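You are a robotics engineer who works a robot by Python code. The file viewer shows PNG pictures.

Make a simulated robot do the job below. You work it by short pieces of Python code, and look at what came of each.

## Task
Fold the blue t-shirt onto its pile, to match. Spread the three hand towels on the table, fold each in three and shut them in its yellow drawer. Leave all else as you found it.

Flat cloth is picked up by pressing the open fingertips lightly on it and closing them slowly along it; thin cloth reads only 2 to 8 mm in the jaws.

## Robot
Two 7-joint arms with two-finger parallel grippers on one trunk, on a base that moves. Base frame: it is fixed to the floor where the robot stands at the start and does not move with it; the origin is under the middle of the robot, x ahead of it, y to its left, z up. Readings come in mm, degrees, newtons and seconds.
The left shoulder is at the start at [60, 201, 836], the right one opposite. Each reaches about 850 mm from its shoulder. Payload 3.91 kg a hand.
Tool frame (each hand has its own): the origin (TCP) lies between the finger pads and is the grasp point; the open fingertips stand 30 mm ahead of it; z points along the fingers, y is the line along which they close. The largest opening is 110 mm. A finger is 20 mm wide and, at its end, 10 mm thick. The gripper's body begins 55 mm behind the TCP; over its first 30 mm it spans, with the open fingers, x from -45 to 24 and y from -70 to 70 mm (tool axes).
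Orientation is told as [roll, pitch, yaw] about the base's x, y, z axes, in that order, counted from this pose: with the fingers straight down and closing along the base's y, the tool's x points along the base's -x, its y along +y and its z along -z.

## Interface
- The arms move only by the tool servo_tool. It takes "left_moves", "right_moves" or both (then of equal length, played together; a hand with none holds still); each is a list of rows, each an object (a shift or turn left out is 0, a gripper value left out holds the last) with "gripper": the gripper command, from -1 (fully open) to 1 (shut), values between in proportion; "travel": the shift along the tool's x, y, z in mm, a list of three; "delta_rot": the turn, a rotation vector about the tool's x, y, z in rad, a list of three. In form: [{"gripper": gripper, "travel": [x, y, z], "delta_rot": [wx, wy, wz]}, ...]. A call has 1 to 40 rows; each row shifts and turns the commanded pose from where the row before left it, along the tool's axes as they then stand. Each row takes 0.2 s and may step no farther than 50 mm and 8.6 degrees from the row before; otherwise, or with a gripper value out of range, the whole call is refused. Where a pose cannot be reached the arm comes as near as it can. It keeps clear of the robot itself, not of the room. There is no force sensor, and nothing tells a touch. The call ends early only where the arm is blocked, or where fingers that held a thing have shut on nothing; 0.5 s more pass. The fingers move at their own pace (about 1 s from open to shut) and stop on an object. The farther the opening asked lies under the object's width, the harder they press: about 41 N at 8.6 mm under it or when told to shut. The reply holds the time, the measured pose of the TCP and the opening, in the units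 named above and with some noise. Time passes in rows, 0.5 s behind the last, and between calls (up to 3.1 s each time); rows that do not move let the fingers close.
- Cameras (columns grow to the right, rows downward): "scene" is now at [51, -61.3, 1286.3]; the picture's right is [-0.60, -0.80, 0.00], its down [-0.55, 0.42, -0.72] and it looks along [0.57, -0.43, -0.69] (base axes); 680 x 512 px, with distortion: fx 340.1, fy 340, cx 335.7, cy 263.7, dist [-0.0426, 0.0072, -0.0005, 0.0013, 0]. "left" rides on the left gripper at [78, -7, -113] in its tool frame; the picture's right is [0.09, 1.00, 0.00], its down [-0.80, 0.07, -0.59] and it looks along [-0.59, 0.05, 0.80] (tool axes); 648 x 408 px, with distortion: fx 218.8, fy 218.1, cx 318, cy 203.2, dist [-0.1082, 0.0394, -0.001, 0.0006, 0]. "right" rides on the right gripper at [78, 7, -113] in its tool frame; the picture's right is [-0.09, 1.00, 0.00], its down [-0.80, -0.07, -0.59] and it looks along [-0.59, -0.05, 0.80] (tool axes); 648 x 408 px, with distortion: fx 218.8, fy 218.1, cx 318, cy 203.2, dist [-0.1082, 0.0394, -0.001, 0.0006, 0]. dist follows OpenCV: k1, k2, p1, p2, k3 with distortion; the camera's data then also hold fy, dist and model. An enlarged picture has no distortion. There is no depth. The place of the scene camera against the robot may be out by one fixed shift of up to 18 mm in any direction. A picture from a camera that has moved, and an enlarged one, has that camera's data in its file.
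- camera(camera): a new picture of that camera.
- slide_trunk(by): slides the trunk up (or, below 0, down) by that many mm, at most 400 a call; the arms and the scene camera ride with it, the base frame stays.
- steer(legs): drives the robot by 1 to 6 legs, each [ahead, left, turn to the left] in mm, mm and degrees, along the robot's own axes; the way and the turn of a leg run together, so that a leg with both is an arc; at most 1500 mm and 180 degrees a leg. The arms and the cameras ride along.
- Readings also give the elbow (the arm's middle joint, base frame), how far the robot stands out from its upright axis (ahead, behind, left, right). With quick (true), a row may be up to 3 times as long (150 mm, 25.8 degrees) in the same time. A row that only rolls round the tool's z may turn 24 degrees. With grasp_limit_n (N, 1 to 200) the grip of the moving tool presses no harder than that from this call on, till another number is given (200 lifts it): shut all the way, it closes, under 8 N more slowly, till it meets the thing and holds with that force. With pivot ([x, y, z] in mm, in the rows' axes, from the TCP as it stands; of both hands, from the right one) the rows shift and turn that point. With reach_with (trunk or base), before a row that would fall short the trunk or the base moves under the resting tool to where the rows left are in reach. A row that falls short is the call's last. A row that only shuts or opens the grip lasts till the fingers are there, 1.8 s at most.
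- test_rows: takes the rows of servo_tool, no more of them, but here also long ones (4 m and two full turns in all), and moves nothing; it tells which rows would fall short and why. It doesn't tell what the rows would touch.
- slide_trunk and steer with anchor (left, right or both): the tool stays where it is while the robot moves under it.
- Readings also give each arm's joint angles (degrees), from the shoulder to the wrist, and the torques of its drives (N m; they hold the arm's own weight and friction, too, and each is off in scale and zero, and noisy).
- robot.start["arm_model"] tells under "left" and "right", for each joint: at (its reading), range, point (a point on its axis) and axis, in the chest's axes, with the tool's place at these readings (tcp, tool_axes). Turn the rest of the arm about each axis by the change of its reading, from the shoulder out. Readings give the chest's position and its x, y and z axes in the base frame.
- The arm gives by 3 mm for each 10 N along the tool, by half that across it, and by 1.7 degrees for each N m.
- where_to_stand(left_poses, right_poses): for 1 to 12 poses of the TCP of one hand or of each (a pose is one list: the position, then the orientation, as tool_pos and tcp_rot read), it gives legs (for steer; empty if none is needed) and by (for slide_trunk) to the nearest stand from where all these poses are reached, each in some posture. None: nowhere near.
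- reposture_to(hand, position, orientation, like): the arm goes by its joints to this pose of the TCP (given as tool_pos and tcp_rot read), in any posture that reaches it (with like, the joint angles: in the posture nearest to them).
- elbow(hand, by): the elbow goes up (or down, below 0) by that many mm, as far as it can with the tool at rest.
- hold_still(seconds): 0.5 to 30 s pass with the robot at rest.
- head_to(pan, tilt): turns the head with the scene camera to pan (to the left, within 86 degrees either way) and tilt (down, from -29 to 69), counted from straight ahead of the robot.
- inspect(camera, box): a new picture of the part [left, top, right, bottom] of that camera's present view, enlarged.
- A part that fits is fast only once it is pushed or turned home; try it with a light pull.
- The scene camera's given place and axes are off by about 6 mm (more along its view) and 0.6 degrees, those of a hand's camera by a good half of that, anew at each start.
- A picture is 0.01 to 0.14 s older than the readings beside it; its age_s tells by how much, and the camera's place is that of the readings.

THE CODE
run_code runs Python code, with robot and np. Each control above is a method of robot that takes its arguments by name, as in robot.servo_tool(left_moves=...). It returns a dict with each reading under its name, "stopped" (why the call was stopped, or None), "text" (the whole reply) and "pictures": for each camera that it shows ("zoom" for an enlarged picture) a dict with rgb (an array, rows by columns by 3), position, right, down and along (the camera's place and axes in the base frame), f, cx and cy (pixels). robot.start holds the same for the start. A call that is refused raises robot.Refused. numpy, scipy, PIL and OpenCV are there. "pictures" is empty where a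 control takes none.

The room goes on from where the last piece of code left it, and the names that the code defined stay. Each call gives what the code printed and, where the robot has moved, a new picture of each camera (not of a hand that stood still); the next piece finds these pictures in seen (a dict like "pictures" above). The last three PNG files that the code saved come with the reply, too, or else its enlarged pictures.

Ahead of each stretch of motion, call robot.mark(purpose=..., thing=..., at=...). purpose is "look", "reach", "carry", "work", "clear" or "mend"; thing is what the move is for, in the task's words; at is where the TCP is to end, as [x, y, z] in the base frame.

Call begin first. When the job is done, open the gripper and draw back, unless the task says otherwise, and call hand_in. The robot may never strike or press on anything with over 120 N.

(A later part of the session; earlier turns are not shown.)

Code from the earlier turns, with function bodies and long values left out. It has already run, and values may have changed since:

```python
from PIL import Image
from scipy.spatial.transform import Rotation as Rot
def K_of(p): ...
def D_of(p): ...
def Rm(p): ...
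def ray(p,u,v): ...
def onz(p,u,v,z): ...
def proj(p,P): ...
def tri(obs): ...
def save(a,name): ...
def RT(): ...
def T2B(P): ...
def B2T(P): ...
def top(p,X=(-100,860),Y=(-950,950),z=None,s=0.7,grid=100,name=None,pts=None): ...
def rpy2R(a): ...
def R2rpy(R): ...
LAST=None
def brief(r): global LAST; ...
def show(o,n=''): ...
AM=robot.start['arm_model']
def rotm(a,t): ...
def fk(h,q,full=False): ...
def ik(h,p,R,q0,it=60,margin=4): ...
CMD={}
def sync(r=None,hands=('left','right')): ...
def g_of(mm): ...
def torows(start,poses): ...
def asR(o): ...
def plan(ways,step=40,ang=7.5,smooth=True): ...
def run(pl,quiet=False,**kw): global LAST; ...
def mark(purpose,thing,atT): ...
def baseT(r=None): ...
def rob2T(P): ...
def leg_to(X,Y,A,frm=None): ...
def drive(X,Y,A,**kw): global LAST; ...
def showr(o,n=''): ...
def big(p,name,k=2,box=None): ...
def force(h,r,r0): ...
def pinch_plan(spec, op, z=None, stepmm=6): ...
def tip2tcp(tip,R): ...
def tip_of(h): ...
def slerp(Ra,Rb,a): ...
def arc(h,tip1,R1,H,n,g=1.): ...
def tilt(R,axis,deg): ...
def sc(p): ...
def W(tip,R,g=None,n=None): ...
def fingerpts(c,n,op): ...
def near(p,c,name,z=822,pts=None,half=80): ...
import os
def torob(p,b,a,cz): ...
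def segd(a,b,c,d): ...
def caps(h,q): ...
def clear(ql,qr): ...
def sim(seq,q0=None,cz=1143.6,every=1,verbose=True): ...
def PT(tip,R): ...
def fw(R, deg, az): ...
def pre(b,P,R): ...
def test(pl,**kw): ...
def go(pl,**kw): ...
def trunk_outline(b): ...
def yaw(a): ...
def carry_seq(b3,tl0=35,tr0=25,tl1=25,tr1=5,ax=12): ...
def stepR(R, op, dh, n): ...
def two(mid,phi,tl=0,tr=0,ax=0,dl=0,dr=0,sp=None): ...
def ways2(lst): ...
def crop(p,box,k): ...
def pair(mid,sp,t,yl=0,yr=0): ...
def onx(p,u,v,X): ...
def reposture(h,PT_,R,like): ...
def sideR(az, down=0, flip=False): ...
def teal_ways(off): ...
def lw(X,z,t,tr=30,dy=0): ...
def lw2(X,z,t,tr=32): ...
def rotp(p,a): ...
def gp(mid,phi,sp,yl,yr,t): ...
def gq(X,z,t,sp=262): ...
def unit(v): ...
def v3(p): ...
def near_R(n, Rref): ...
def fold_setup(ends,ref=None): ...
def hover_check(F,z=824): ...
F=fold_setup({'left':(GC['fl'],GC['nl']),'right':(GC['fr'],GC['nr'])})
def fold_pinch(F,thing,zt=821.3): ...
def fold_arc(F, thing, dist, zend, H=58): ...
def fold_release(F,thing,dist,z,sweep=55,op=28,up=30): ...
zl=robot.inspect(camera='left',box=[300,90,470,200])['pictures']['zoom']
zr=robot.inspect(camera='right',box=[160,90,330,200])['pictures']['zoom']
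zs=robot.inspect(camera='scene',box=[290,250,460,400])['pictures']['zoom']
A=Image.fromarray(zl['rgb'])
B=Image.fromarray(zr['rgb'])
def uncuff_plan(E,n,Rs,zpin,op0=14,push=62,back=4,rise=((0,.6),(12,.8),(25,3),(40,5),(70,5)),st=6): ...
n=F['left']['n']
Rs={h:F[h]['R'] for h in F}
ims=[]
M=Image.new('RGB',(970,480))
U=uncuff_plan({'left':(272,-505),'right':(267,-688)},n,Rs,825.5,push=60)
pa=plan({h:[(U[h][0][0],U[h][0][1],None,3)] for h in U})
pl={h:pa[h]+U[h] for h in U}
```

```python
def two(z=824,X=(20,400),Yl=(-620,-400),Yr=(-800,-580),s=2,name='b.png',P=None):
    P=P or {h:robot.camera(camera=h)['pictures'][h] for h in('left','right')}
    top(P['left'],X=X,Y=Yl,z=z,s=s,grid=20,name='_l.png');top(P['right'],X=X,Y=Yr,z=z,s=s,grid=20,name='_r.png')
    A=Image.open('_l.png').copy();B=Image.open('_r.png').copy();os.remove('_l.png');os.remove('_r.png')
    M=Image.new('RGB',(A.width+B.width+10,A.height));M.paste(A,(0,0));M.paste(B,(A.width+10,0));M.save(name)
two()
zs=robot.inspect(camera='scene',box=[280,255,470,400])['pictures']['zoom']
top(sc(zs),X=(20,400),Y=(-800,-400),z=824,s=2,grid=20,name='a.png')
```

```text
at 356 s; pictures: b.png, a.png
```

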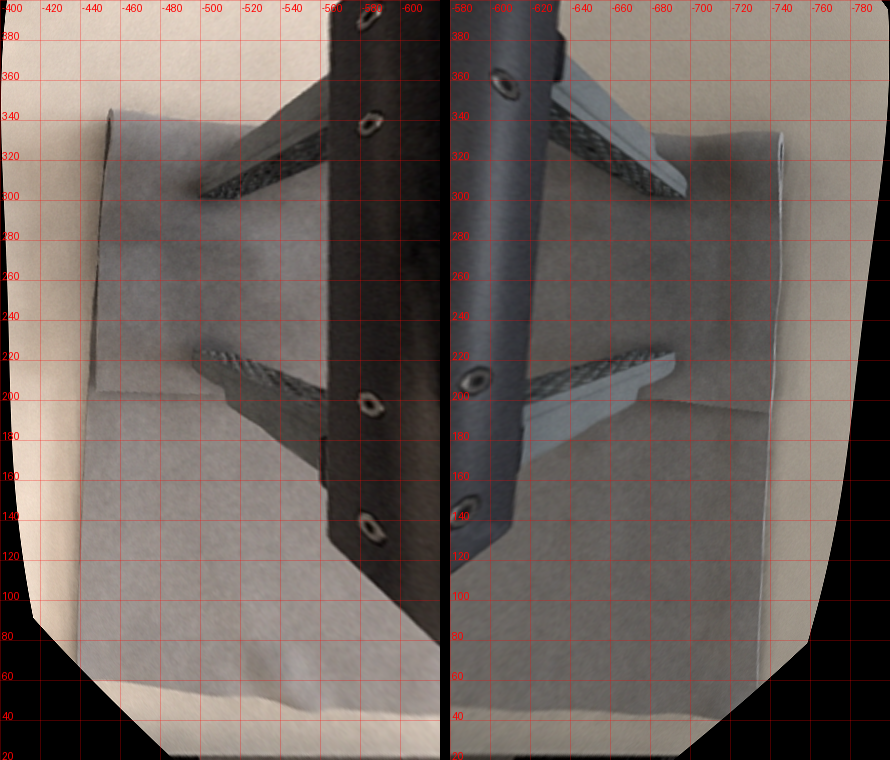

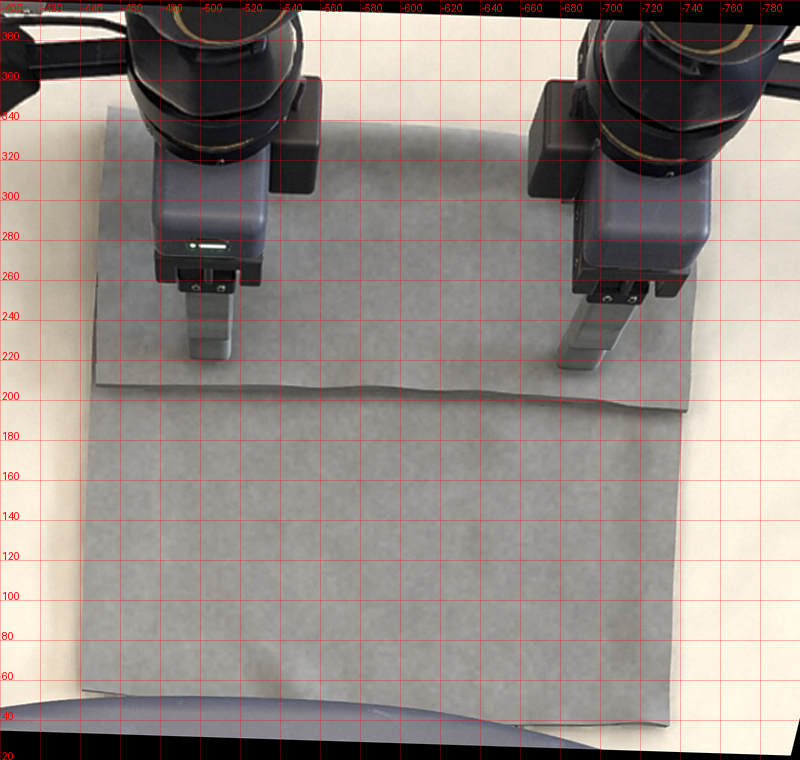

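```python
FOP,FIN=26,6
F=fold_setup({'left':((58,-440),(345,-455)),'right':((39,-734),(333,-746))})
b0,a0=baseT();DX=np.array([-185.,0,0])
pl=plan({h:[(CMD[h][0]+[0,0,14],None,None,2),W(F[h]['c']-DX+[0,0,846],F[h]['R'],g_of(FOP+2),4)] for h in F},step=25)
mark('reach','grey hand towel',F['left']['c']+[0,0,876]);r=go(pl,quiet=True)
r=drive(b0[0]+DX[0],b0[1],a0)
hover_check(F)
print({h:F[h]['c'] for h in F})
```

```text
rows 6 every row is in reach
left T [  76.3 -465.8  874.7] rpyT [ -0.3   0.  -92.5] open 27.6 q [24.7, 78.1, 57.2, 106.5, -91.2, 75.2, -11.5] elbT [  25.6 -167.8 1161. ]
right T [  61.1 -709.1  875. ] rpyT [ 0.3 -0.3 87.2] open 28.1 q [30.3, 54.4, 36.7, 114.1, -77.8, 50.2, -26.6] elbT [ -59.1 -919.6 1280. ]
base T [-344.9 -513.7] -1.7 out [480.0, 290.0, 420.0, 480.0] chest z 1143.1 t 359.4 stopped None
{'left': array([  75.4, -465.8,    0. ]), 'right': array([  59.6, -709.9,    0. ])}
at 359 s; pictures: scene, right, left, a.png
```

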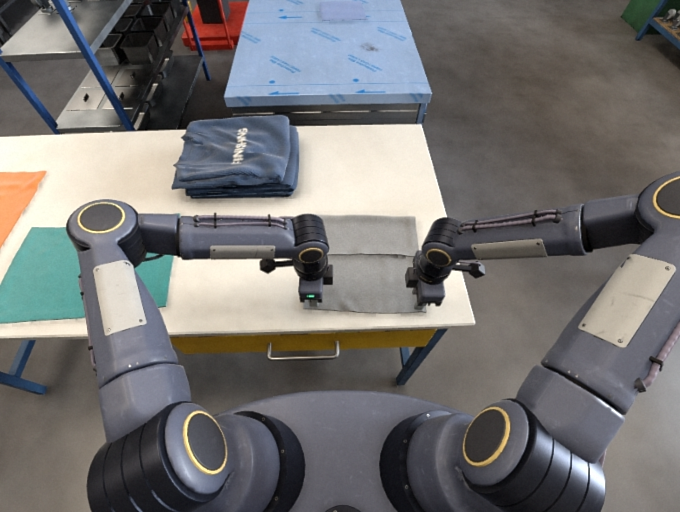

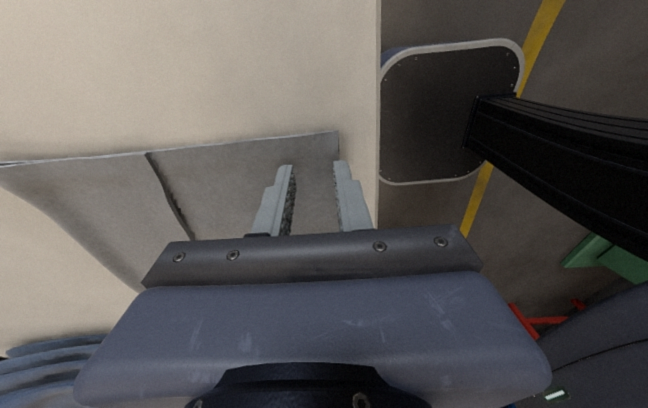

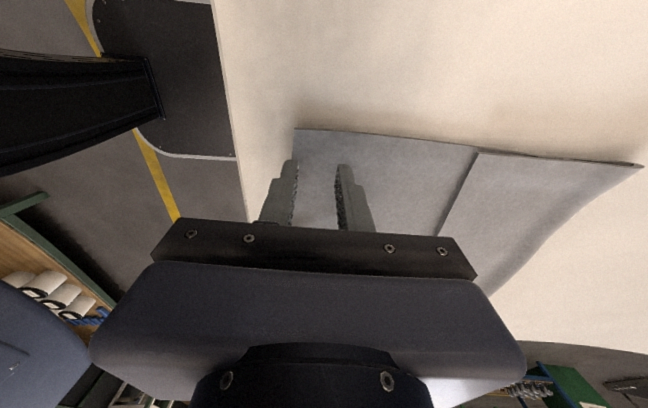

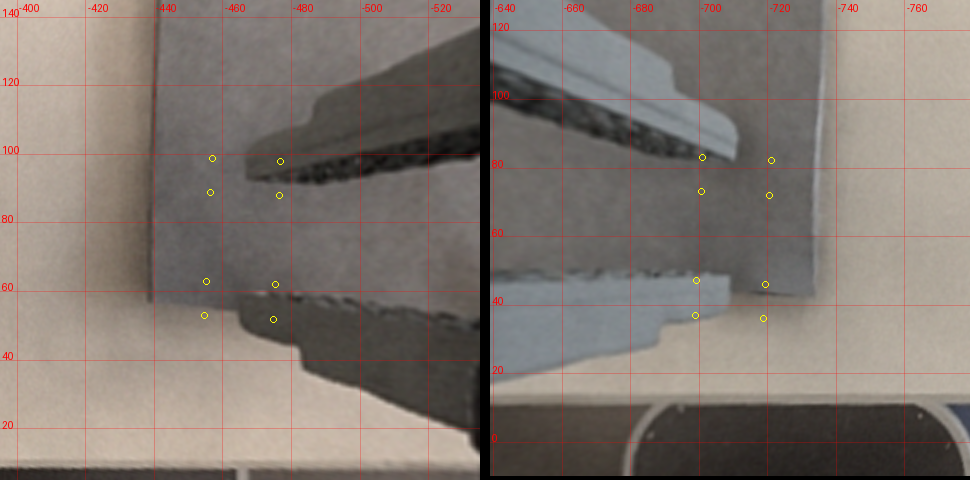

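```python
F['right']['c']+=[1,0,0]
o=fold_pinch(F,'grey hand towel')
if o>2: r=fold_arc(F,'grey hand towel',248,846,H=62);print(r['left_opening'],r['right_opening'])
```

```text
rows 4 every row is in reach
openings 3.1 3.1
rows 15 every row is in reach
left T [ 302.1 -476.5  877.1] rpyT [  0.1   0.1 -92.5] open 2.9 q [6.5, 89.1, 58.1, 43.8, -82.5, 80.5, -54.0] elbT [  57.4 -284.6 1135. ]
right T [ 286.  -720.1  877.6] rpyT [-0.1  0.1 87.4] open 3.1 q [17.4, 75.2, 39.7, 55.1, -64.6, 70.1, -61.9] elbT [  17.  -845.1 1190. ]
base T [-345.3 -513.7] -1.7 out [700.0, 290.0, 310.0, 400.0] chest z 1142.4 t 365.6 stopped None
err {'left': array([-2. , -0.1,  1.1]), 'right': array([-2.4,  0.5,  1.6])}
2.9 3.1
at 366 s; pictures: scene, right, left
```

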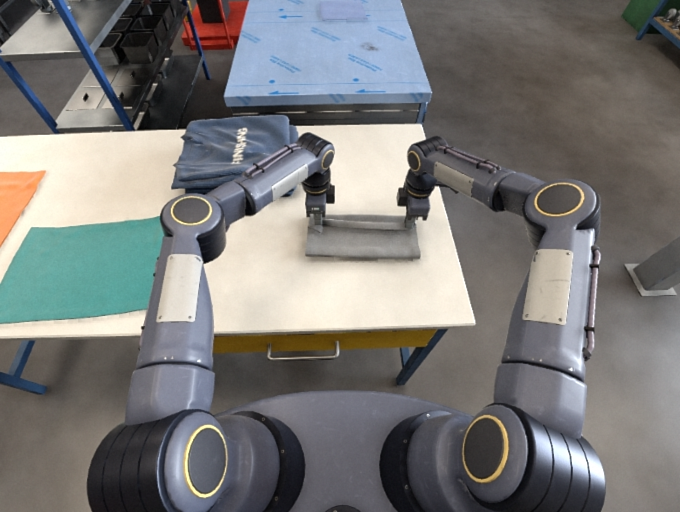

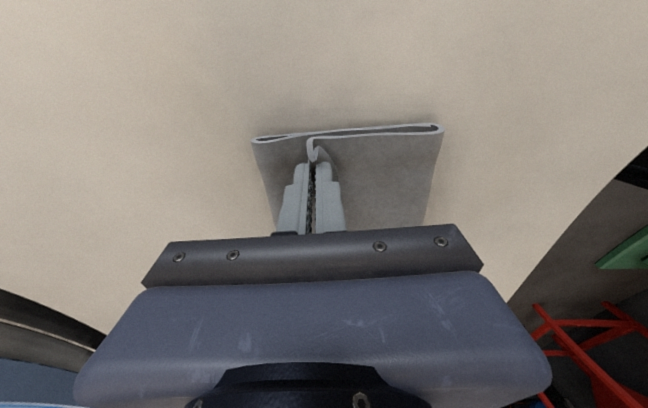

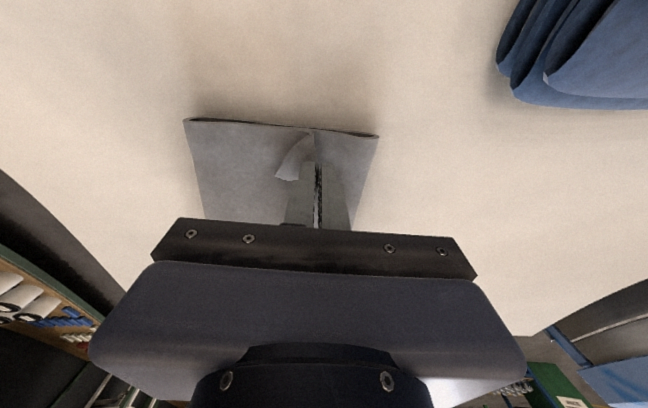

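```python
def zooms(bl=(170,90,400,210),br=(230,90,460,210),name='c.png'):
    zl=robot.inspect(camera='left',box=list(bl))['pictures']['zoom'];zr=robot.inspect(camera='right',box=list(br))['pictures']['zoom']
    A=Image.fromarray(zl['rgb']);B=Image.fromarray(zr['rgb']);M=Image.new('RGB',(A.width+B.width,max(A.height,B.height)));M.paste(A,(0,0));M.paste(B,(A.width,0));M.save(name)
two(z=826,X=(160,400),Yl=(-580,-420),Yr=(-790,-630),s=3);zooms()
zs=robot.inspect(camera='scene',box=[290,185,440,285])['pictures']['zoom'];save(zs['rgb'],'a.png')
```

```text
at 366 s; pictures: b.png, c.png, a.png
```

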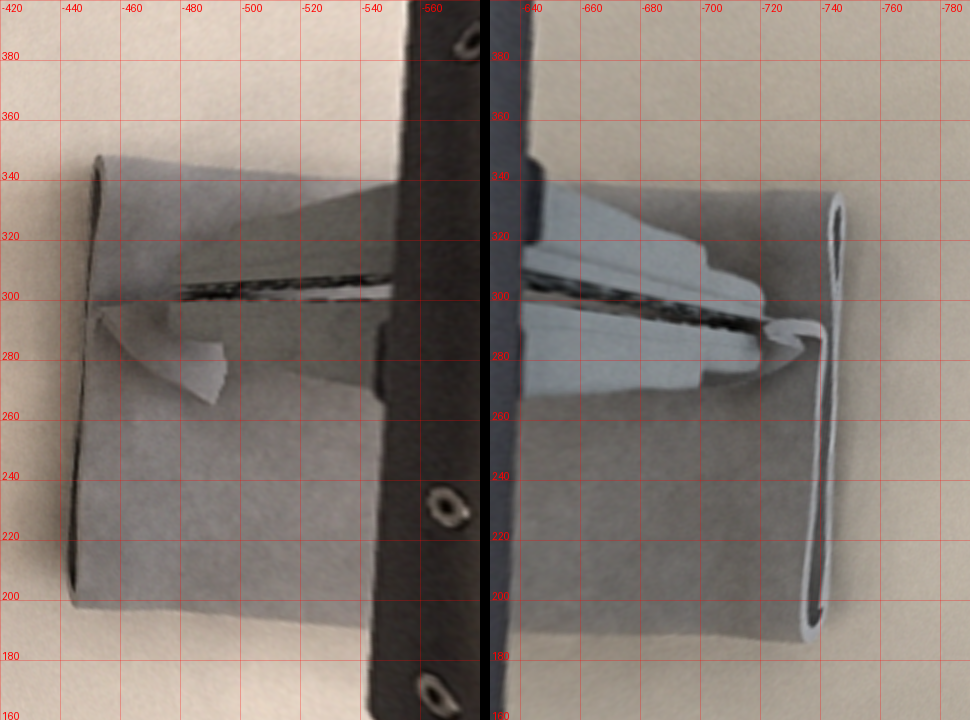

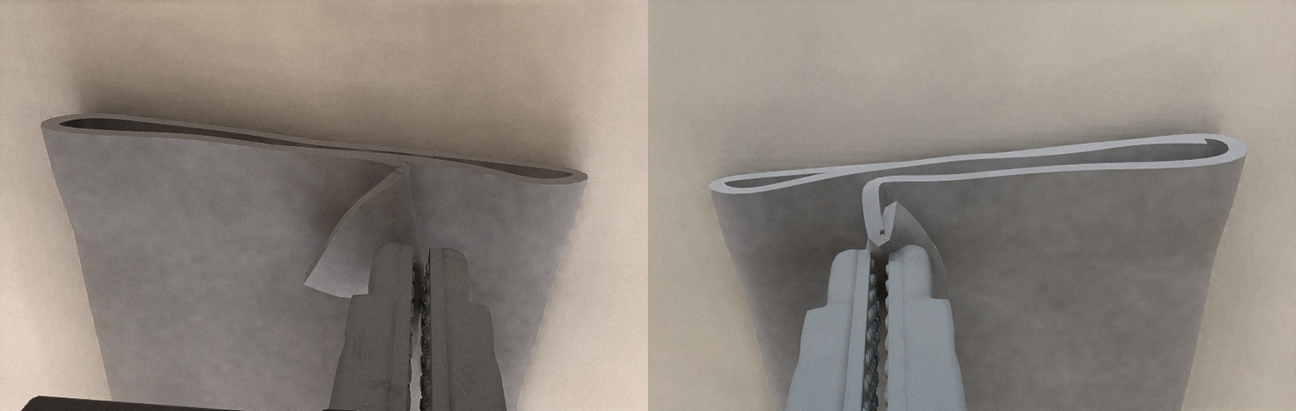

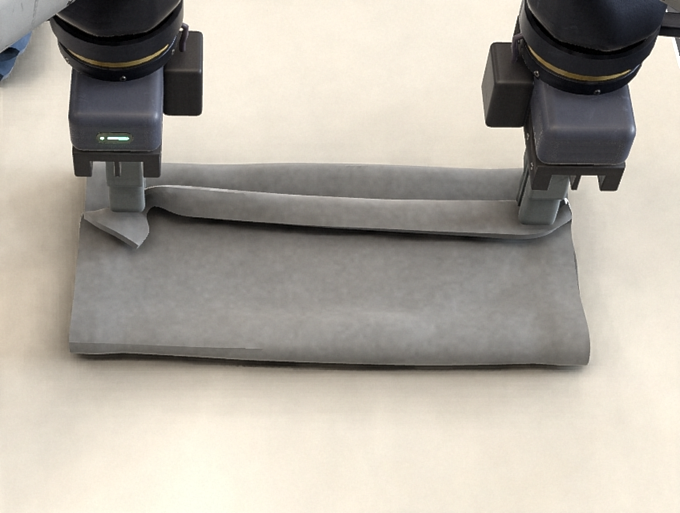

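```python
def fold_release2(F,thing,dist,z,sweep=30,op=40,up=28):
    ws={}
    for h in F:
        p=lambda s,zz,g,n=None:W(F[h]['e']+F[h]['n']*s+[0,0,zz],F[h]['R'],g,n)
        ws[h]=[p(dist+3,z,g_of(14),2),p(dist+(op-4)/2+3,z-2,g_of(op),3),p(dist+(op-4)/2+3+sweep,z-2,None,3),p(dist+(op-4)/2+sweep+8,z+up,None,2)]
    pl=plan(ws,step=20);mark('clear',thing,pl['left'][-1][0]);return go(pl)
r=fold_release2(F,'grey hand towel',248,845)
zs=robot.inspect(camera='scene',box=[290,185,440,285])['pictures']['zoom'];save(zs['rgb'],'a.png')
zooms((130,90,360,210),(270,90,500,210))
```

```text
rows 10 left hand would fall short: row 8 (row 8: joint 4 at its end (1 is at the shoulder); short by 5.0 mm and 0.0 degrees; no clear posture reaches the last pose from here; it does with the base 100.0 mm ahead and 0.0 to the left; it does with the tool turned by [-10.0, -28.0, 0.0] degrees about the base axes; with reach_with the robot looks for a place from which the rows are in reach)
Traceback (most recent call last):
  File "code122", line 7, in <module>
    r=fold_release2(F,'grey hand towel',248,845)
  File "code122", line 6, in fold_release2
    pl=plan(ws,step=20);mark('clear',thing,pl['left'][-1][0]);return go(pl)
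                                                                     ~~^^^^
  File "code36", line 10, in go
    if not test(pl): raise RuntimeError('not in reach')
                     ^^^^^^^^^^^^^^^^^^^^^^^^^^^^^^^^^^
RuntimeError: not in reach
at 366 s; pictures: scene
```

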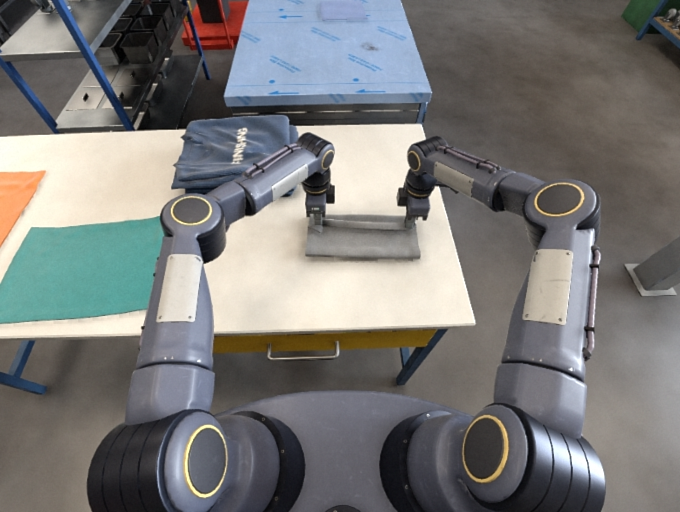

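```python
def fold_release2(F,thing,dist,z,sweep=30,op=40,up=28,lean=0):
    ws={}
    for h in F:
        az=np.degrees(np.arctan2(F[h]['n'][1],F[h]['n'][0]))
        p=lambda s,zz,g,n,l:W(F[h]['e']+F[h]['n']*s+[0,0,zz+np.sin(np.radians(l))*(op/2+5)],fw(F[h]['R'],l,az),g,n)
        ws[h]=[p(dist+3,z,g_of(14),2,0),p(dist+(op-4)/2+3,z-2,g_of(op),3,lean*.5),p(dist+(op-4)/2+3+sweep,z-2,None,3,lean),p(dist+(op-4)/2+sweep+6,z+up,None,2,lean)]
    pl=plan(ws,step=20);mark('clear',thing,pl['left'][-1][0]);return go(pl)
r=fold_release2(F,'grey hand towel',248,845,lean=13)
zs=robot.inspect(camera='scene',box=[290,185,440,285])['pictures']['zoom'];save(zs['rgb'],'a.png')
zooms((130,90,360,210),(270,90,500,210))
```

```text
rows 10 every row is in reach
left T [ 349.7 -478.5  908.5] rpyT [ 13.1   0.2 -92.5] open 40.1 q [5.5, 86.4, 57.3, 44.0, -88.1, 71.7, -52.2] elbT [  57.4 -284.6 1152. ]
right T [ 333.5 -723.   909.4] rpyT [-13.    0.1  87.3] open 40.3 q [16.8, 72.8, 40.4, 55.3, -70.2, 61.0, -59.5] elbT [  14.1 -846.  1205. ]
base T [-345.3 -513.6] -1.7 out [740.0, 290.0, 320.0, 400.0] chest z 1143.0 t 368.1 stopped None
err {'left': array([-1.6,  0.1,  0.6]), 'right': array([-2.1, -0.2,  1.5])}
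at 368 s; pictures: scene, right, left, a.png, c.png
```

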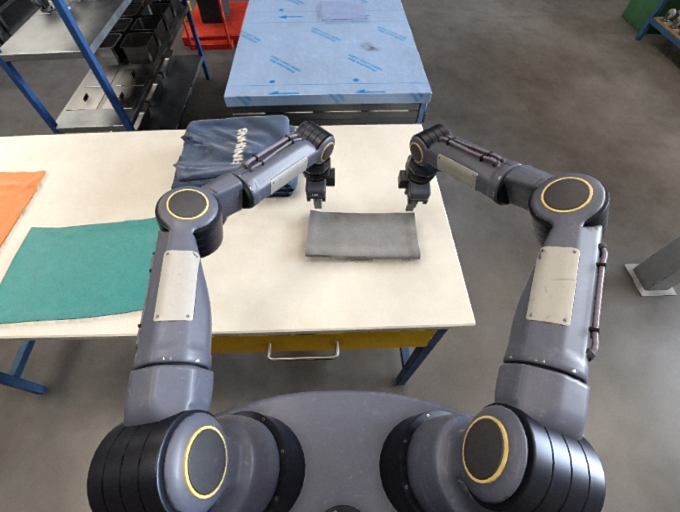

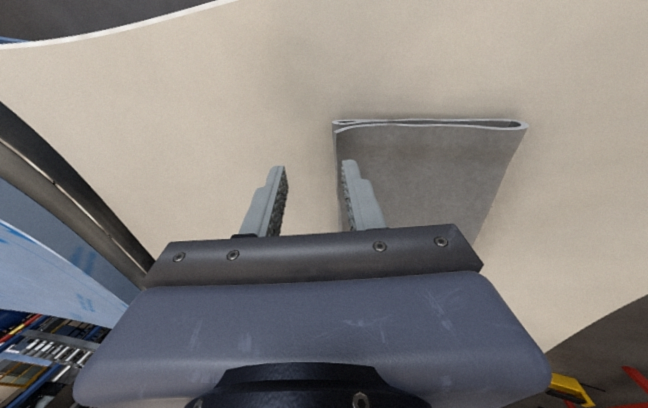

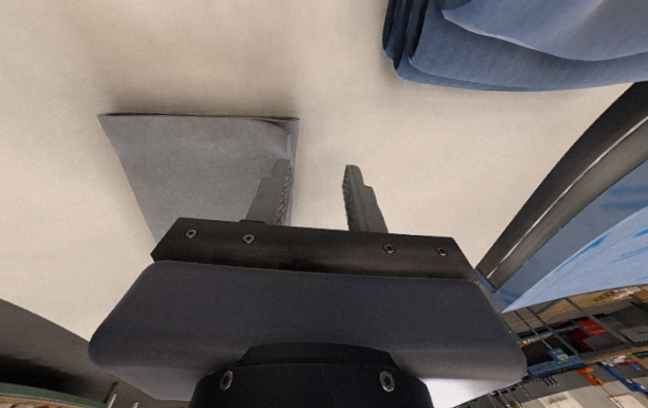

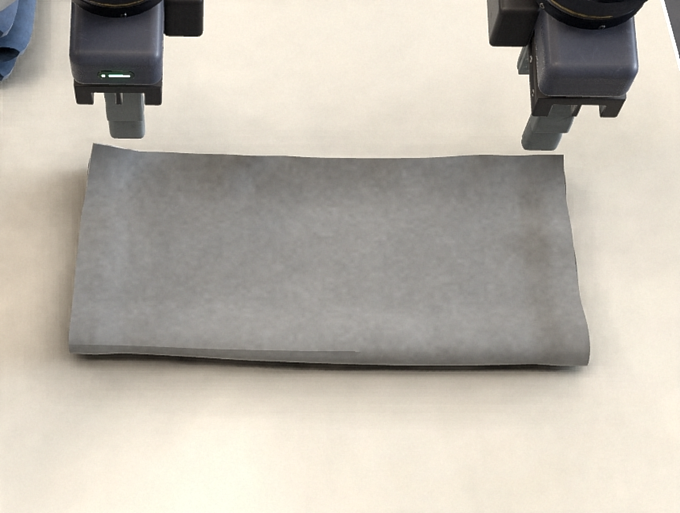

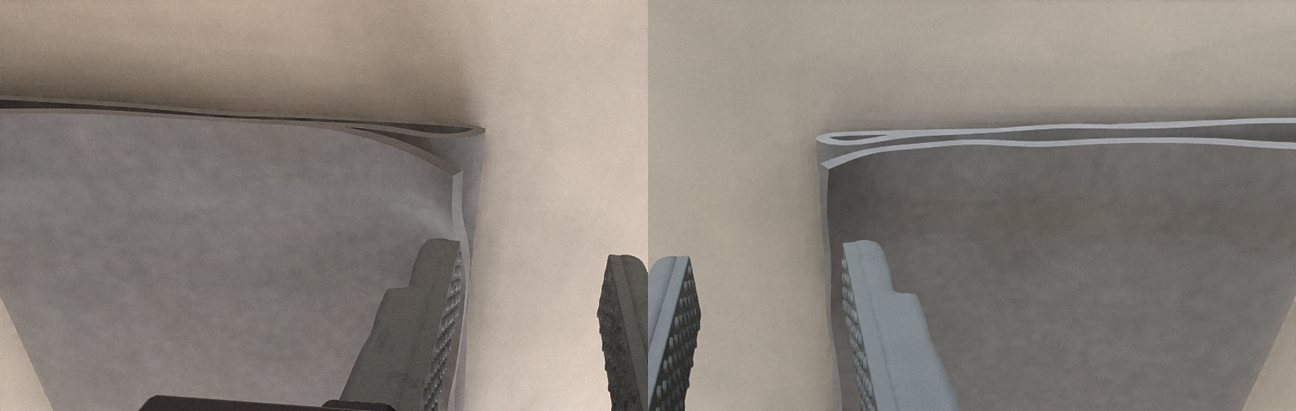

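```python
ps=robot.camera(camera='scene')['pictures']['scene']
zh=robot.inspect(camera='scene',box=[200,315,460,385])['pictures']['zoom'];save(zh['rgb'],'a.png');print(zh['rgb'].shape)
top(sc(ps),X=(-100,800),Y=(-900,800),z=823,s=0.8,grid=100,name='b.png')
print(AM['left']['lo'],AM['left']['hi'],AM['right']['lo'],AM['right']['hi'])
pp,RR,P_,A_=fk('left',np.array(LAST['left_joint angles']),True);print(pp,P_,[np.linalg.norm(P_[i+1]-P_[i]) for i in range(6)],np.linalg.norm(pp-P_[5]))
```

```text
(513, 680, 3)
[-129.  -84. -147.    2. -164. -115. -172.] [129. 118. 147. 152. 164. 115. 172.] [-129.  -84. -147.    2. -164. -115. -172.] [129. 118. 147. 152. 164. 115. 172.]
[ 690.1   54.8 -231.3] [[  59.1  146.9 -151. ]
 [  58.9  202.2    0.1]
 [ 159.6  213.5    2.9]
 [ 394.6  239.9    9.4]
 [ 474.   180.8   -3.8]
 [ 642.5   54.9  -31.9]
 [ 658.8   54.9 -100. ]] [np.float64(160.90164697727616), np.float64(101.39181426525516), np.float64(236.5764358510796), np.float64(99.83952123282643), np.float64(212.1769544507601), np.float64(70.00007142853497)] 205.00023888586537
at 368 s; pictures: a.png, b.png
```

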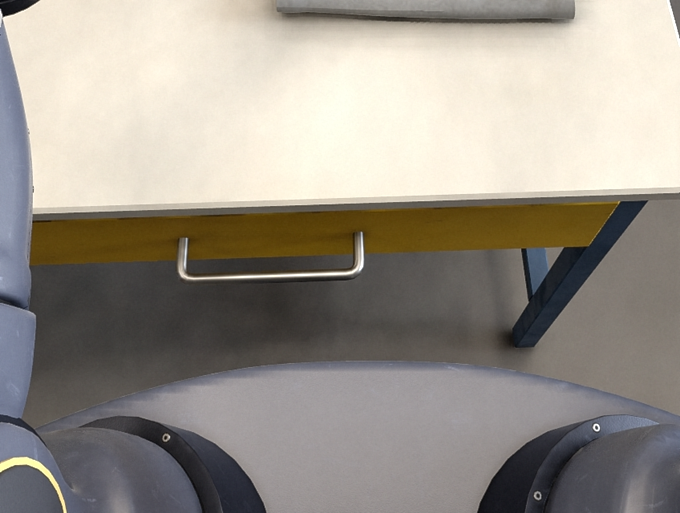

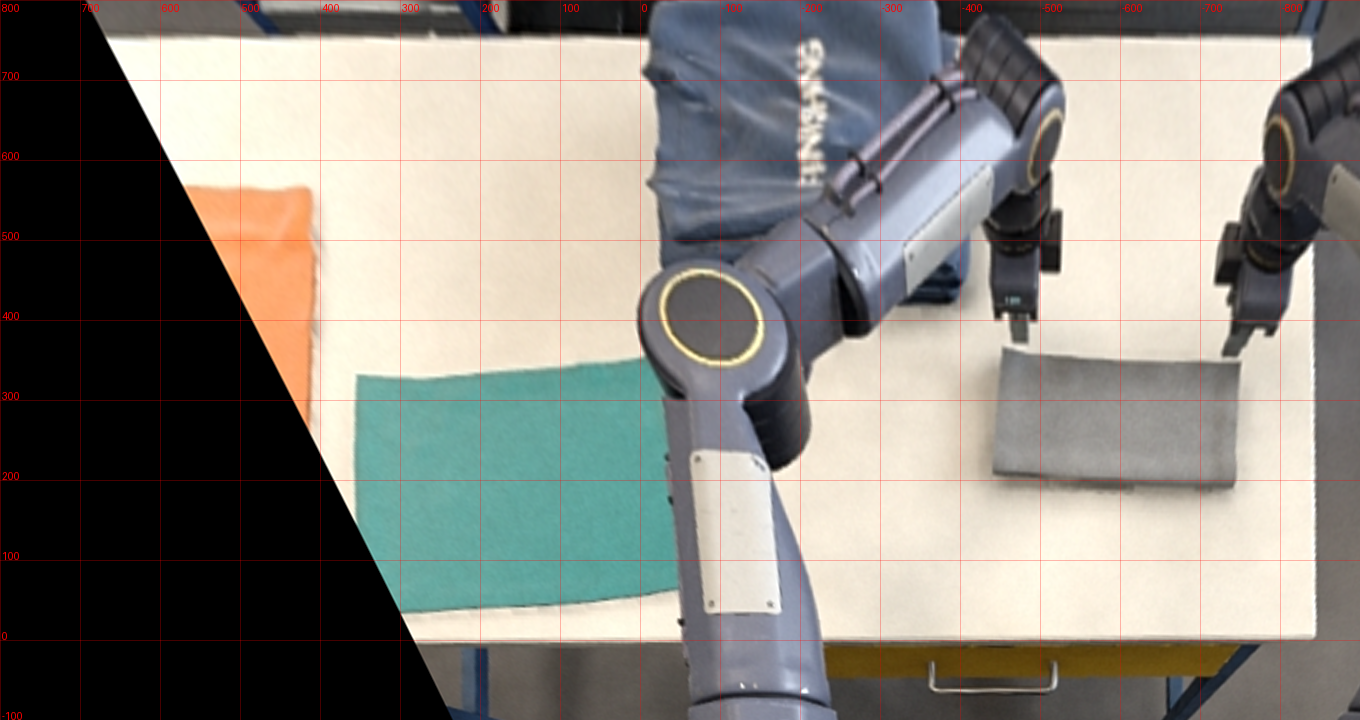

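```python
TC=dict(nl=(32,337),fl=(329,349),fr=(364,-80),nr=(71,-103))
def fold_poses(Fd,dist,zend,lean=None,H=60,extra=50):
    out=[]
    b=FIN+FOP
    for s,z in[(FIN+FOP/2,845),(FIN+FOP/2,822),(b+.3*(dist-b),870),(b+.6*(dist-b),885),(dist,zend),(dist+extra,zend)]:
        out.append({h:(tip2tcp(Fd[h]['e']+Fd[h]['n']*s+[0,0,z],Fd[h]['R']),Fd[h]['R']) for h in Fd})
    return out
def teal_F(far,ref,lean=0):
    near_=[h for h in('left','right') if h!=far][0]
    F1=fold_setup({far:(TC['fr'],TC['fl']),near_:(TC['nr'],TC['nl'])},ref);F2=fold_setup({far:(TC['fl'],TC['fr']),near_:(TC['nl'],TC['nr'])},ref)
    if lean:
        for f in(F1,F2): f[far]['R']=fw(f[far]['R'],lean,4)
    return F1,F2
F1,F2=teal_F('left',{'left':yaw(180),'right':yaw(0)})
q0={'left':np.array([18,83,56,94,-89,76,-16.]),'right':np.array([26,61,37,102,-74,55,-32.])}
import time;t0=time.time();res=[]
for A in(-15,-30,-45,-60):
    for bx in(-180,-230,-280):
        for by in range(150,620,90):
            b=(bx,by,A);M=Rot.from_euler('z',-A,degrees=True).as_matrix()
            ok=[]
            for Fd in(F1,F2):
                P=fold_poses(Fd,246,845);xs=[(M@(p[h][0]-[bx,by,0])) for p in P for h in p]
                d=max(np.hypot(*((M@(p[h][0]-[bx,by,0]))[:2]-[60,201 if h=='left' else -201])) for p in P for h in p)
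                ok.append((round(min(x[0] for x in xs)),round(d)))
            if any(o[0]>=290 and o[1]<=640 for o in ok): print(b,ok)
```

```text
(-280, 240, -15) [(351, 700), (307, 619)]
(-280, 330, -30) [(372, 710), (299, 621)]
(-230, 330, -45) [(309, 624), (212, 531)]
(-280, 420, -45) [(408, 726), (311, 631)]
(-180, 420, -60) [(321, 617), (207, 515)]
(-230, 510, -60) [(424, 720), (310, 618)]
(-280, 330, -60) [(293, 605), (179, 524)]
at 368 s; pictures: none, as the robot has not moved
```

```python
RH=fw(yaw(90),60,0);HB=np.array([-24,-425,687.])
def rel(b_from,b_to,p,R):
    # pose that rides along from base b_from to base b_to
    M=Rot.from_euler('z',b_to[2]-b_from[2],degrees=True).as_matrix()
    return M@(np.array(p,float)-[b_from[0],b_from[1],0])+[b_to[0],b_to[1],0],M@R
bb,aa=baseT();B0=(bb[0],bb[1],aa);SD=(-600,-60,-30);S1=(-180,420,-60);S2=(-230,510,-60)
cur={h:rel(B0,SD,*CMD[h]) for h in CMD}
pre={h:rel(S1,SD,tip2tcp(F1[h]['c']+[0,0,870],F1[h]['R']),F1[h]['R']) for h in F1};print(cur,pre)
seq=[(SD,cur),(SD,{'left':pre['left'],'right':(HB+[-90,0,50],RH)}),(SD,{'right':(HB,RH)}),(SD,{'right':(HB+[-150,0,0],RH)}),(SD,{'right':(HB+[-300,0,0],RH)}),(SD,{'right':(HB+[-345,0,30],RH)}),(SD,{'right':(HB+[-300,0,200],fw(yaw(60),30,0))}),(SD,pre)]
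seq+=[(S1,p) for p in fold_poses(F1,246,840)]+[(S2,p) for p in fold_poses(F2,248,846)]
q,w=sim(seq);print(w)
```

```text
{'left': (array([  29.9, -359.5,  907.9]), array([[ 0.5,  0.8,  0.2],
       [ 0.9, -0.5, -0.1],
       [ 0. ,  0.2, -1. ]])), 'right': (array([ -99.7, -566.9,  907.9]), array([[-0.5, -0.8,  0.2],
       [-0.9,  0.5, -0.1],
       [-0. , -0.2, -1. ]]))} {'left': (array([  89.6, -219.6,  900. ]), array([[ 0.8,  0.6,  0. ],
       [ 0.6, -0.8,  0. ],
       [ 0. ,  0. , -1. ]])), 'right': (array([-111.4, -357.7,  900. ]), array([[-0.8, -0.6,  0. ],
       [-0.6,  0.8,  0. ],
       [ 0. ,  0. , -1. ]]))}
0 {'left': (np.float64(0.0), [5, 88, 58, 41, -88, 72, -54]), 'right': (np.float64(0.0), [16, 74, 41, 53, -70, 61, -61])} clear 149
1 {'left': (np.float64(0.0), [16, 85, 60, 35, -81, 83, -97]), 'right': (np.float64(11.7), [52, 114, 63, 80, -160, 20, -51])} clear 271
2 {'right': (np.float64(17.5), [28, 114, 55, 48, -160, 6, -33])} clear 220
3 {'right': (np.float64(22.8), [62, 114, 55, 81, -160, 13, -54])} clear 287
4 {'right': (np.float64(9.0), [94, 114, 48, 100, -160, 9, -74])} clear 287
5 {'right': (np.float64(0.0), [104, 111, 46, 109, -160, 10, -78])} clear 287
6 {'right': (np.float64(0.1), [73, 110, 86, 128, -131, 87, -42])} clear 287
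7 {'left': (np.float64(0.0), [16, 85, 60, 35, -81, 83, -97]), 'right': (np.float64(0.1), [14, 108, 99, 65, -123, 106, -17])} clear 146
8 {'left': (np.float64(0.0), [16, 87, 59, 34, -82, 81, -98]), 'right': (np.float64(0.0), [15, 110, 98, 64, -124, 103, -17])} clear 146
9 {'left': (np.float64(0.0), [16, 89, 59, 32, -82, 79, -99]), 'right': (np.float64(0.0), [15, 112, 96, 63, -126, 101, -18])} clear 145
10 {'left': (np.float64(0.0), [31, 76, 60, 64, -82, 80, -86]), 'right': (np.float64(0.0), [16, 113, 98, 81, -123, 111, -4])} clear 148
11 {'left': (np.float64(0.0), [41, 69, 62, 81, -81, 78, -81]), 'right': (np.float64(0.0), [14, 110, 92, 90, -115, 111, 10])} clear 148
12 {'left': (np.float64(0.0), [54, 67, 59, 97, -86, 70, -77]), 'right': (np.float64(0.0), [13, 114, 81, 99, -115, 105, 24])} clear 148
13 {'left': (np.float64(0.0), [62, 64, 60, 106, -87, 68, -76]), 'right': (np.float64(0.0), [8, 114, 78, 102, -113, 104, 33])} clear 148
14 {'left': (np.float64(0.0), [67, 62, 61, 102, -85, 68, -86]), 'right': (np.float64(0.1), [-2, 114, 79, 95, -111, 101, 36])} clear 151
15 {'left': (np.float64(0.0), [67, 65, 59, 101, -87, 66, -85]), 'right': (np.float64(0.0), [-1, 114, 75, 94, -112, 97, 36])} clear 151
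16 {'left': (np.float64(0.0), [55, 65, 62, 90, -81, 74, -86]), 'right': (np.float64(0.0), [3, 106, 80, 91, -107, 100, 26])} clear 151
17 {'left': (np.float64(0.0), [45, 68, 62, 77, -80, 78, -88]), 'right': (np.float64(0.0), [6, 102, 82, 85, -105, 100, 15])} clear 151
18 {'left': (np.float64(0.0), [31, 80, 59, 53, -82, 79, -95]), 'right': (np.float64(0.0), [9, 103, 80, 71, -107, 94, 0])} clear 149
19 {'left': (np.float64(0.1), [20, 86, 59, 33, -81, 81, -103]), 'right': (np.float64(0.0), [8, 101, 80, 61, -107, 93, -9])} clear 143
[np.float64(22.82346358202308), np.float64(142.50422273076023)]
at 368 s; pictures: none, as the robot has not moved
```

```python
def emu(seq,verbose=True):
    """seq: list of (base,{hand:(tcp,R)}); tests the same arm motion from the present base"""
    bb,aa=baseT();B0=(bb[0],bb[1],aa);cur={h:tuple(CMD[h]) for h in CMD};hs=sorted({h for b,p in seq for h in p});L={h:[] for h in hs}
    for b,p in seq:
        for h in hs:
            if h in p: cur[h]=rel(b,B0,*p[h])
            L[h].append((cur[h][0],cur[h][1],None))
    t=robot.test_rows(**{h+'_moves':torows(CMD[h],L[h]) for h in hs})['text']
    if verbose: print(t[:420])
    return t
for SD in[(-600,-60,-30),(-600,-160,-15),(-640,-200,0)]:
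  for lean in(60,48):
    RH=fw(yaw(90),lean,0);pre={h:rel(S1,SD,tip2tcp(F1[h]['c']+[0,0,870],F1[h]['R']),F1[h]['R']) for h in F1}
    seq=[(SD,{'left':pre['left'],'right':(HB+[-90,0,50],RH)}),(SD,{'right':(HB,RH)}),(SD,{'right':(HB+[-150,0,0],RH)}),(SD,{'right':(HB+[-300,0,0],RH)}),(SD,{'right':(HB+[-345,0,30],RH)}),(SD,{'right':(HB+[-300,0,200],fw(yaw(60),30,0))}),(SD,pre)]
    print(SD,lean);emu(seq)
```

```text
(-600, -60, -30) 60
every row is in reach
(-600, -60, -30) 48
every row is in reach
(-600, -160, -15) 60
right hand would fall short: row 6, 7 (row 6: the arm would meet the robot's body; short by 160.0 mm and 39.0 degrees; another posture of the arm reaches the last pose; with reach_with the robot looks for a place from which the rows are in reach)
(-600, -160, -15) 48
right hand would fall short: row 5, 6, 7 (row 5: the arm would meet the robot's body; short by 36.0 mm and 0.0 degrees; another posture of the arm reaches the last pose; with reach_with the robot looks for a place from which the rows are in reach)
(-640, -200, 0) 60
right hand would fall short: row 6, 7 (row 6: the arm would meet the robot's body; short by 163.0 mm and 39.0 degrees; another posture of the arm reaches the last pose; with reach_with the robot looks for a place from which the rows are in reach)
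(-640, -200, 0) 48
right hand would fall short: row 5, 6, 7 (row 5: the arm would meet the robot's body; short by 36.0 mm and 0.0 degrees; another posture of the arm reaches the last pose; with reach_with the robot looks for a place from which the rows are in reach)
at 368 s; pictures: scene
```

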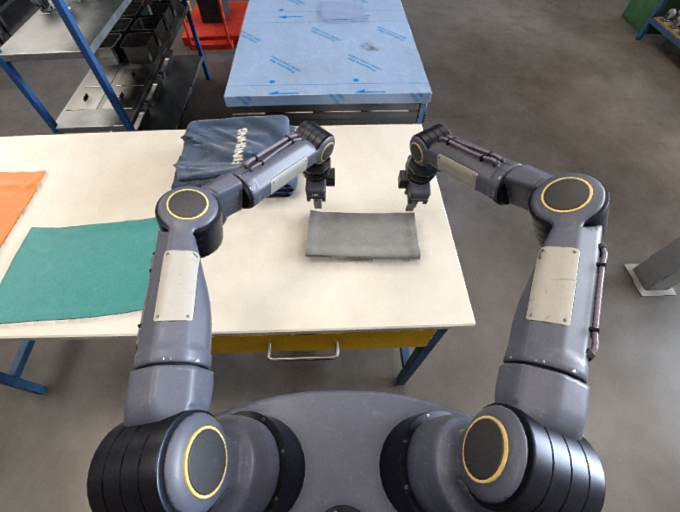

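```python
SD=(-600,-60,-30)
mark('reach','yellow drawer',HB);r=drive(*SD)
ps2=robot.camera(camera='scene')['pictures']['scene'];print(proj(sc(ps2),T2B(HB)))
u,v=proj(sc(ps2),T2B(HB))[0]
zh2=robot.inspect(camera='scene',box=[int(u-70),int(v-52),int(u+70),int(v+52)])['pictures']['zoom'];save(zh2['rgb'],'a.png')
```

```text
left T [  26.7 -350.6  909.2] rpyT [  13.1    0.2 -119.4] open 40.1 q [5.5, 86.3, 57.3, 44.0, -88.0, 71.8, -52.2] elbT [-145.6  -44.8 1153. ]
right T [ -99.1 -561.   909.6] rpyT [-13.    0.   60.2] open 40.3 q [16.8, 72.8, 40.4, 55.3, -70.1, 61.0, -59.5] elbT [-438.8 -526.  1205. ]
base T [-609.8  -65.2] -28.4 out [740.0, 290.0, 320.0, 400.0] chest z 1143.0 t 371.6 stopped None
[[348.8 242.9]]
at 372 s; pictures: scene, right, left, a.png
```

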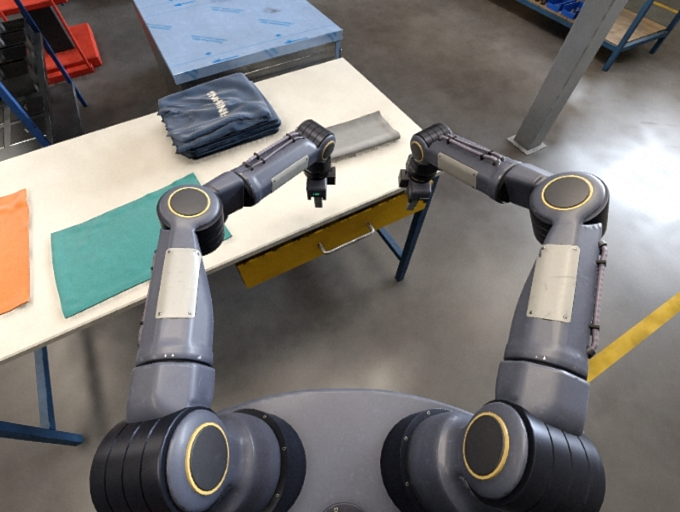

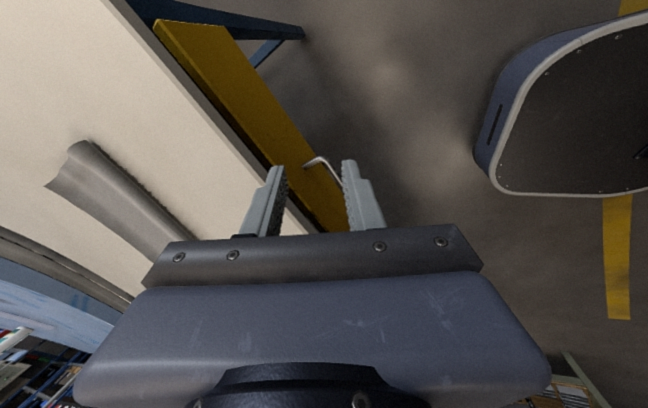

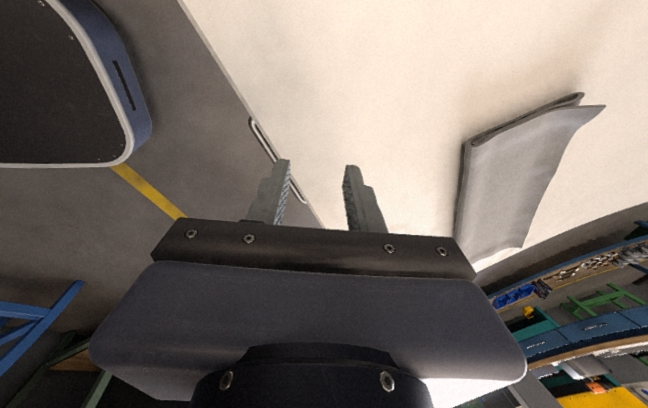

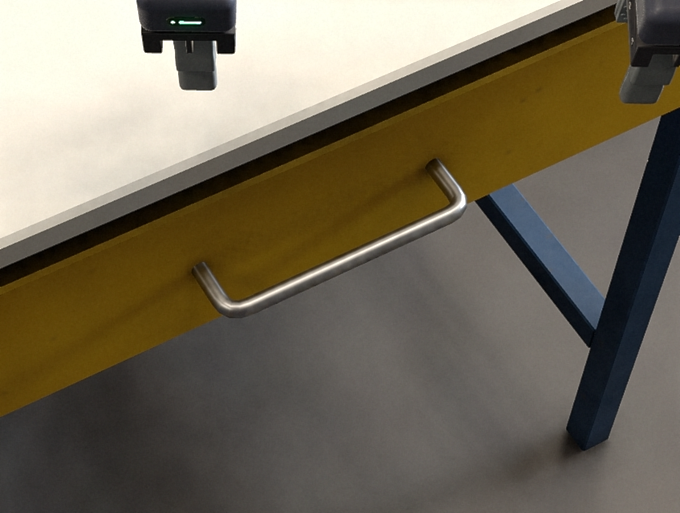

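```python
zl=robot.inspect(camera='left',box=[220,100,340,220])['pictures']['zoom'];zr=robot.inspect(camera='right',box=[270,130,390,210])['pictures']['zoom']
save(zl['rgb'],'a.png');save(zr['rgb'],'b.png');print(zl['rgb'].shape,zr['rgb'].shape)
show([(sc(zh),183,238),(sc(zh2),199,266)],'att L');show([(sc(zh),359,233),(sc(zh2),433,163)],'att R')
show([(sc(zh),181,277),(sc(zh2),228,314)],'corner L');show([(sc(zh),360,273),(sc(zh2),465,208)],'corner R')
```

```text
(411, 648, 3) (411, 648, 3)
att L [  17.3 -338.9  689. ] [0.2, 0.2] base [ 477.3 -552.6  689. ]
att R [  18.7 -520.2  685.5] [0.2, 0.2] base [ 423.9 -725.9  685.5]
corner L [ -22.  -339.1  684.3] [0.6, 0.6] base [ 439.8 -541.   684.3]
corner R [ -22.5 -520.1  682.7] [0.2, 0.2] base [ 384.6 -713.3  682.7]
at 372 s; pictures: a.png, b.png
```

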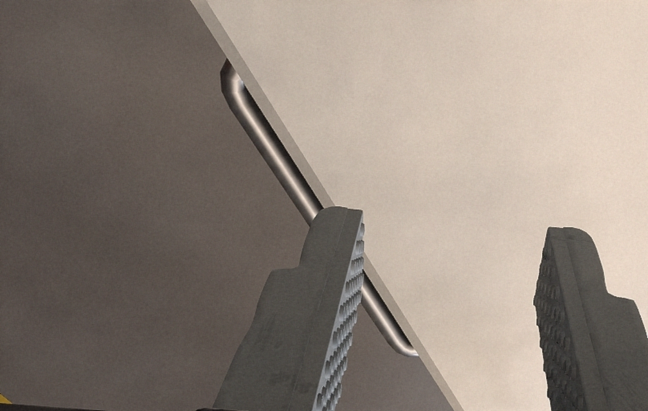

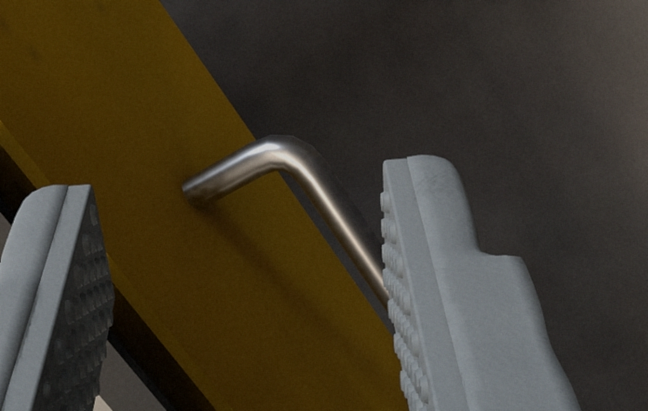

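```python
show([(zl,420,372),(zr,283,140),(sc(zh2),465,208)],'corner R');show([(zl,224,85),(sc(zh2),228,314)],'corner L');show([(zr,192,192),(sc(zh2),433,163)],'att R')
bb,aa=baseT();SD=(bb[0],bb[1],aa)
HB=np.array([-22,-428,686.]);RH=fw(yaw(90),55,0);zH=RH[:,2]
pre={h:rel(S1,SD,tip2tcp(F1[h]['c']+[0,0,870],F1[h]['R']),F1[h]['R']) for h in F1}
G0=HB-zH*14
pl=plan({'right':[(np.array([-135,-490,800.]),slerp(CMD['right'][1],RH,.6),None),(G0-zH*55,RH,g_of(36))],
         'left':[((CMD['left'][0]+pre['left'][0])/2,slerp(CMD['left'][1],pre['left'][1],.5),None),(pre['left'][0],pre['left'][1],g_of(28))]},step=35)
mark('reach','yellow drawer',G0);r=go(pl)
```

```text
corner R [ -22.9 -522.7  693.5] [6.4, 2.5, 8.1] base [ 383.5 -715.7  693.5]
corner L [ -25.1 -341.   688.7] [2.7, 2.7] base [ 436.4 -541.8  688.7]
att R [  21.5 -520.6  685.2] [1.9, 1.9] base [ 426.4 -727.1  685.2]
rows 9 every row is in reach
left T [  84.1 -205.3  899.5] rpyT [   0.    -0.3 -143.6] open 27.6 q [18.0, 83.4, 59.7, 39.1, -80.9, 82.9, -95.5] elbT [-124.3   27.  1144. ]
right T [ -78.5 -428.6  725. ] rpyT [-54.9   0.2  90.1] open 37.2 q [43.3, 112.2, 60.4, 72.0, -164.2, 22.1, -39.4] elbT [-527.6 -517.3  950. ]
base T [-609.8  -65.1] -28.4 out [740.0, 290.0, 380.0, 430.0] chest z 1143.0 t 374.1 stopped None
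err {'right': array([-0. , -0.6, -0.6]), 'left': array([ 0. ,  0.1, -0.5])}
at 374 s; pictures: scene, right, left
```

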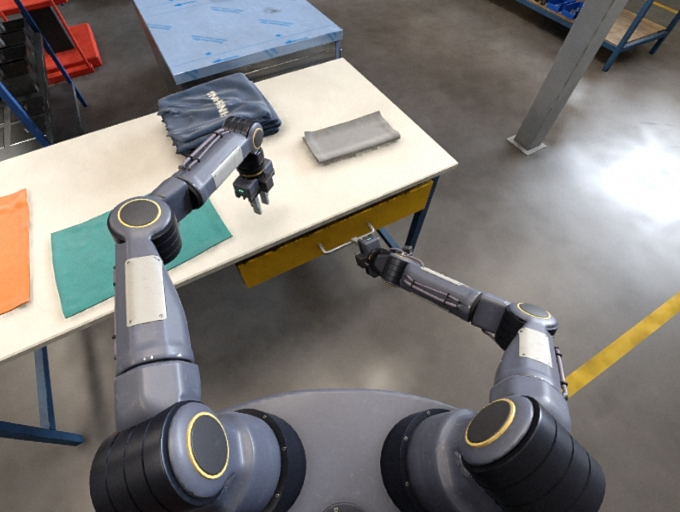

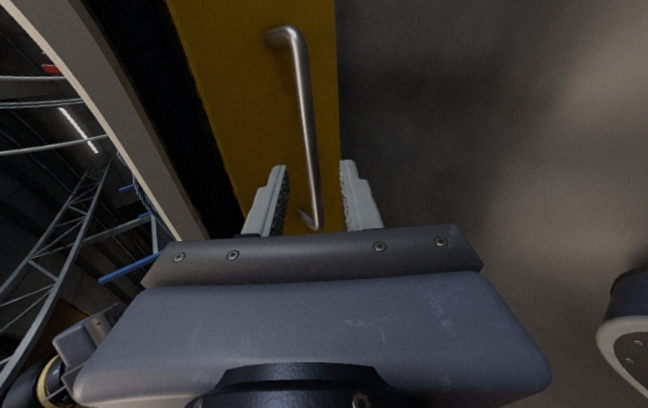

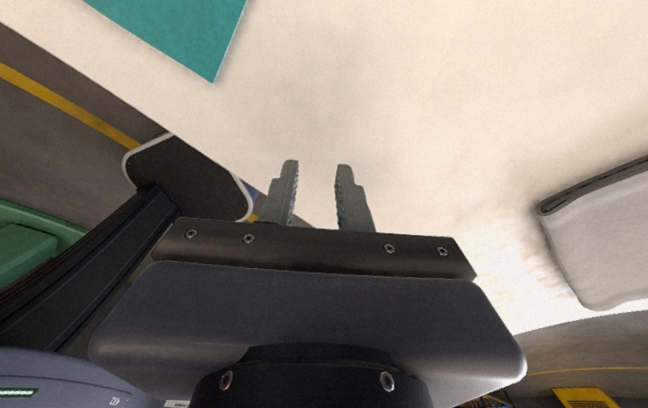

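```python
print(proj(seen['right'],T2B(np.array([[-22,-500,686.],[-22,-428,686.],[-22,-350,686.]]))))
pl=plan({'right':[(G0,RH,None,4)]},step=20);g=[(G0,RH,1.0)]
pull=plan({'right':[(G0,RH,1.0,1)]})
print(emu([(SD,{'right':(G0,RH)}),(SD,{'right':(G0+[-100,0,0],RH)}),(SD,{'right':(G0+[-200,0,0],RH)}),(SD,{'right':(G0+[-330,0,0],RH)})],False)[:300])
mark('reach','yellow drawer',G0);r=go({'right':pl['right']+g},grasp_limit_n=200)
```

```text
[[308.2  62.5]
 [316.9 154.4]
 [323.1 220.6]]
right hand would fall short: row 3 (row 3: joint 2, 5 at its end (1 is at the shoulder); short by 100.0 mm and 1.0 degrees; another posture of the arm reaches the last pose; with reach_with the robot looks for a place from which the rows are in reach)
rows 5 every row is in reach
left T [  84.6 -205.   899.5] rpyT [   0.    -0.3 -143.5] open 27.6 q [18.0, 83.4, 59.7, 39.1, -80.9, 82.9, -95.5] elbT [-124.3   27.  1144. ]
right T [ -32.1 -428.   695.5] rpyT [-55.    0.1  90.2] open 11.8 q [32.9, 115.5, 61.0, 54.4, -161.1, 13.8, -39.1] elbT [-477.8 -485.9  950. ]
base T [-609.7  -65.1] -28.4 out [740.0, 290.0, 380.0, 380.0] chest z 1143.1 t 376.2 stopped None
err {'right': array([ 1.3, -0. ,  1.5])}
at 376 s; pictures: scene, right
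```

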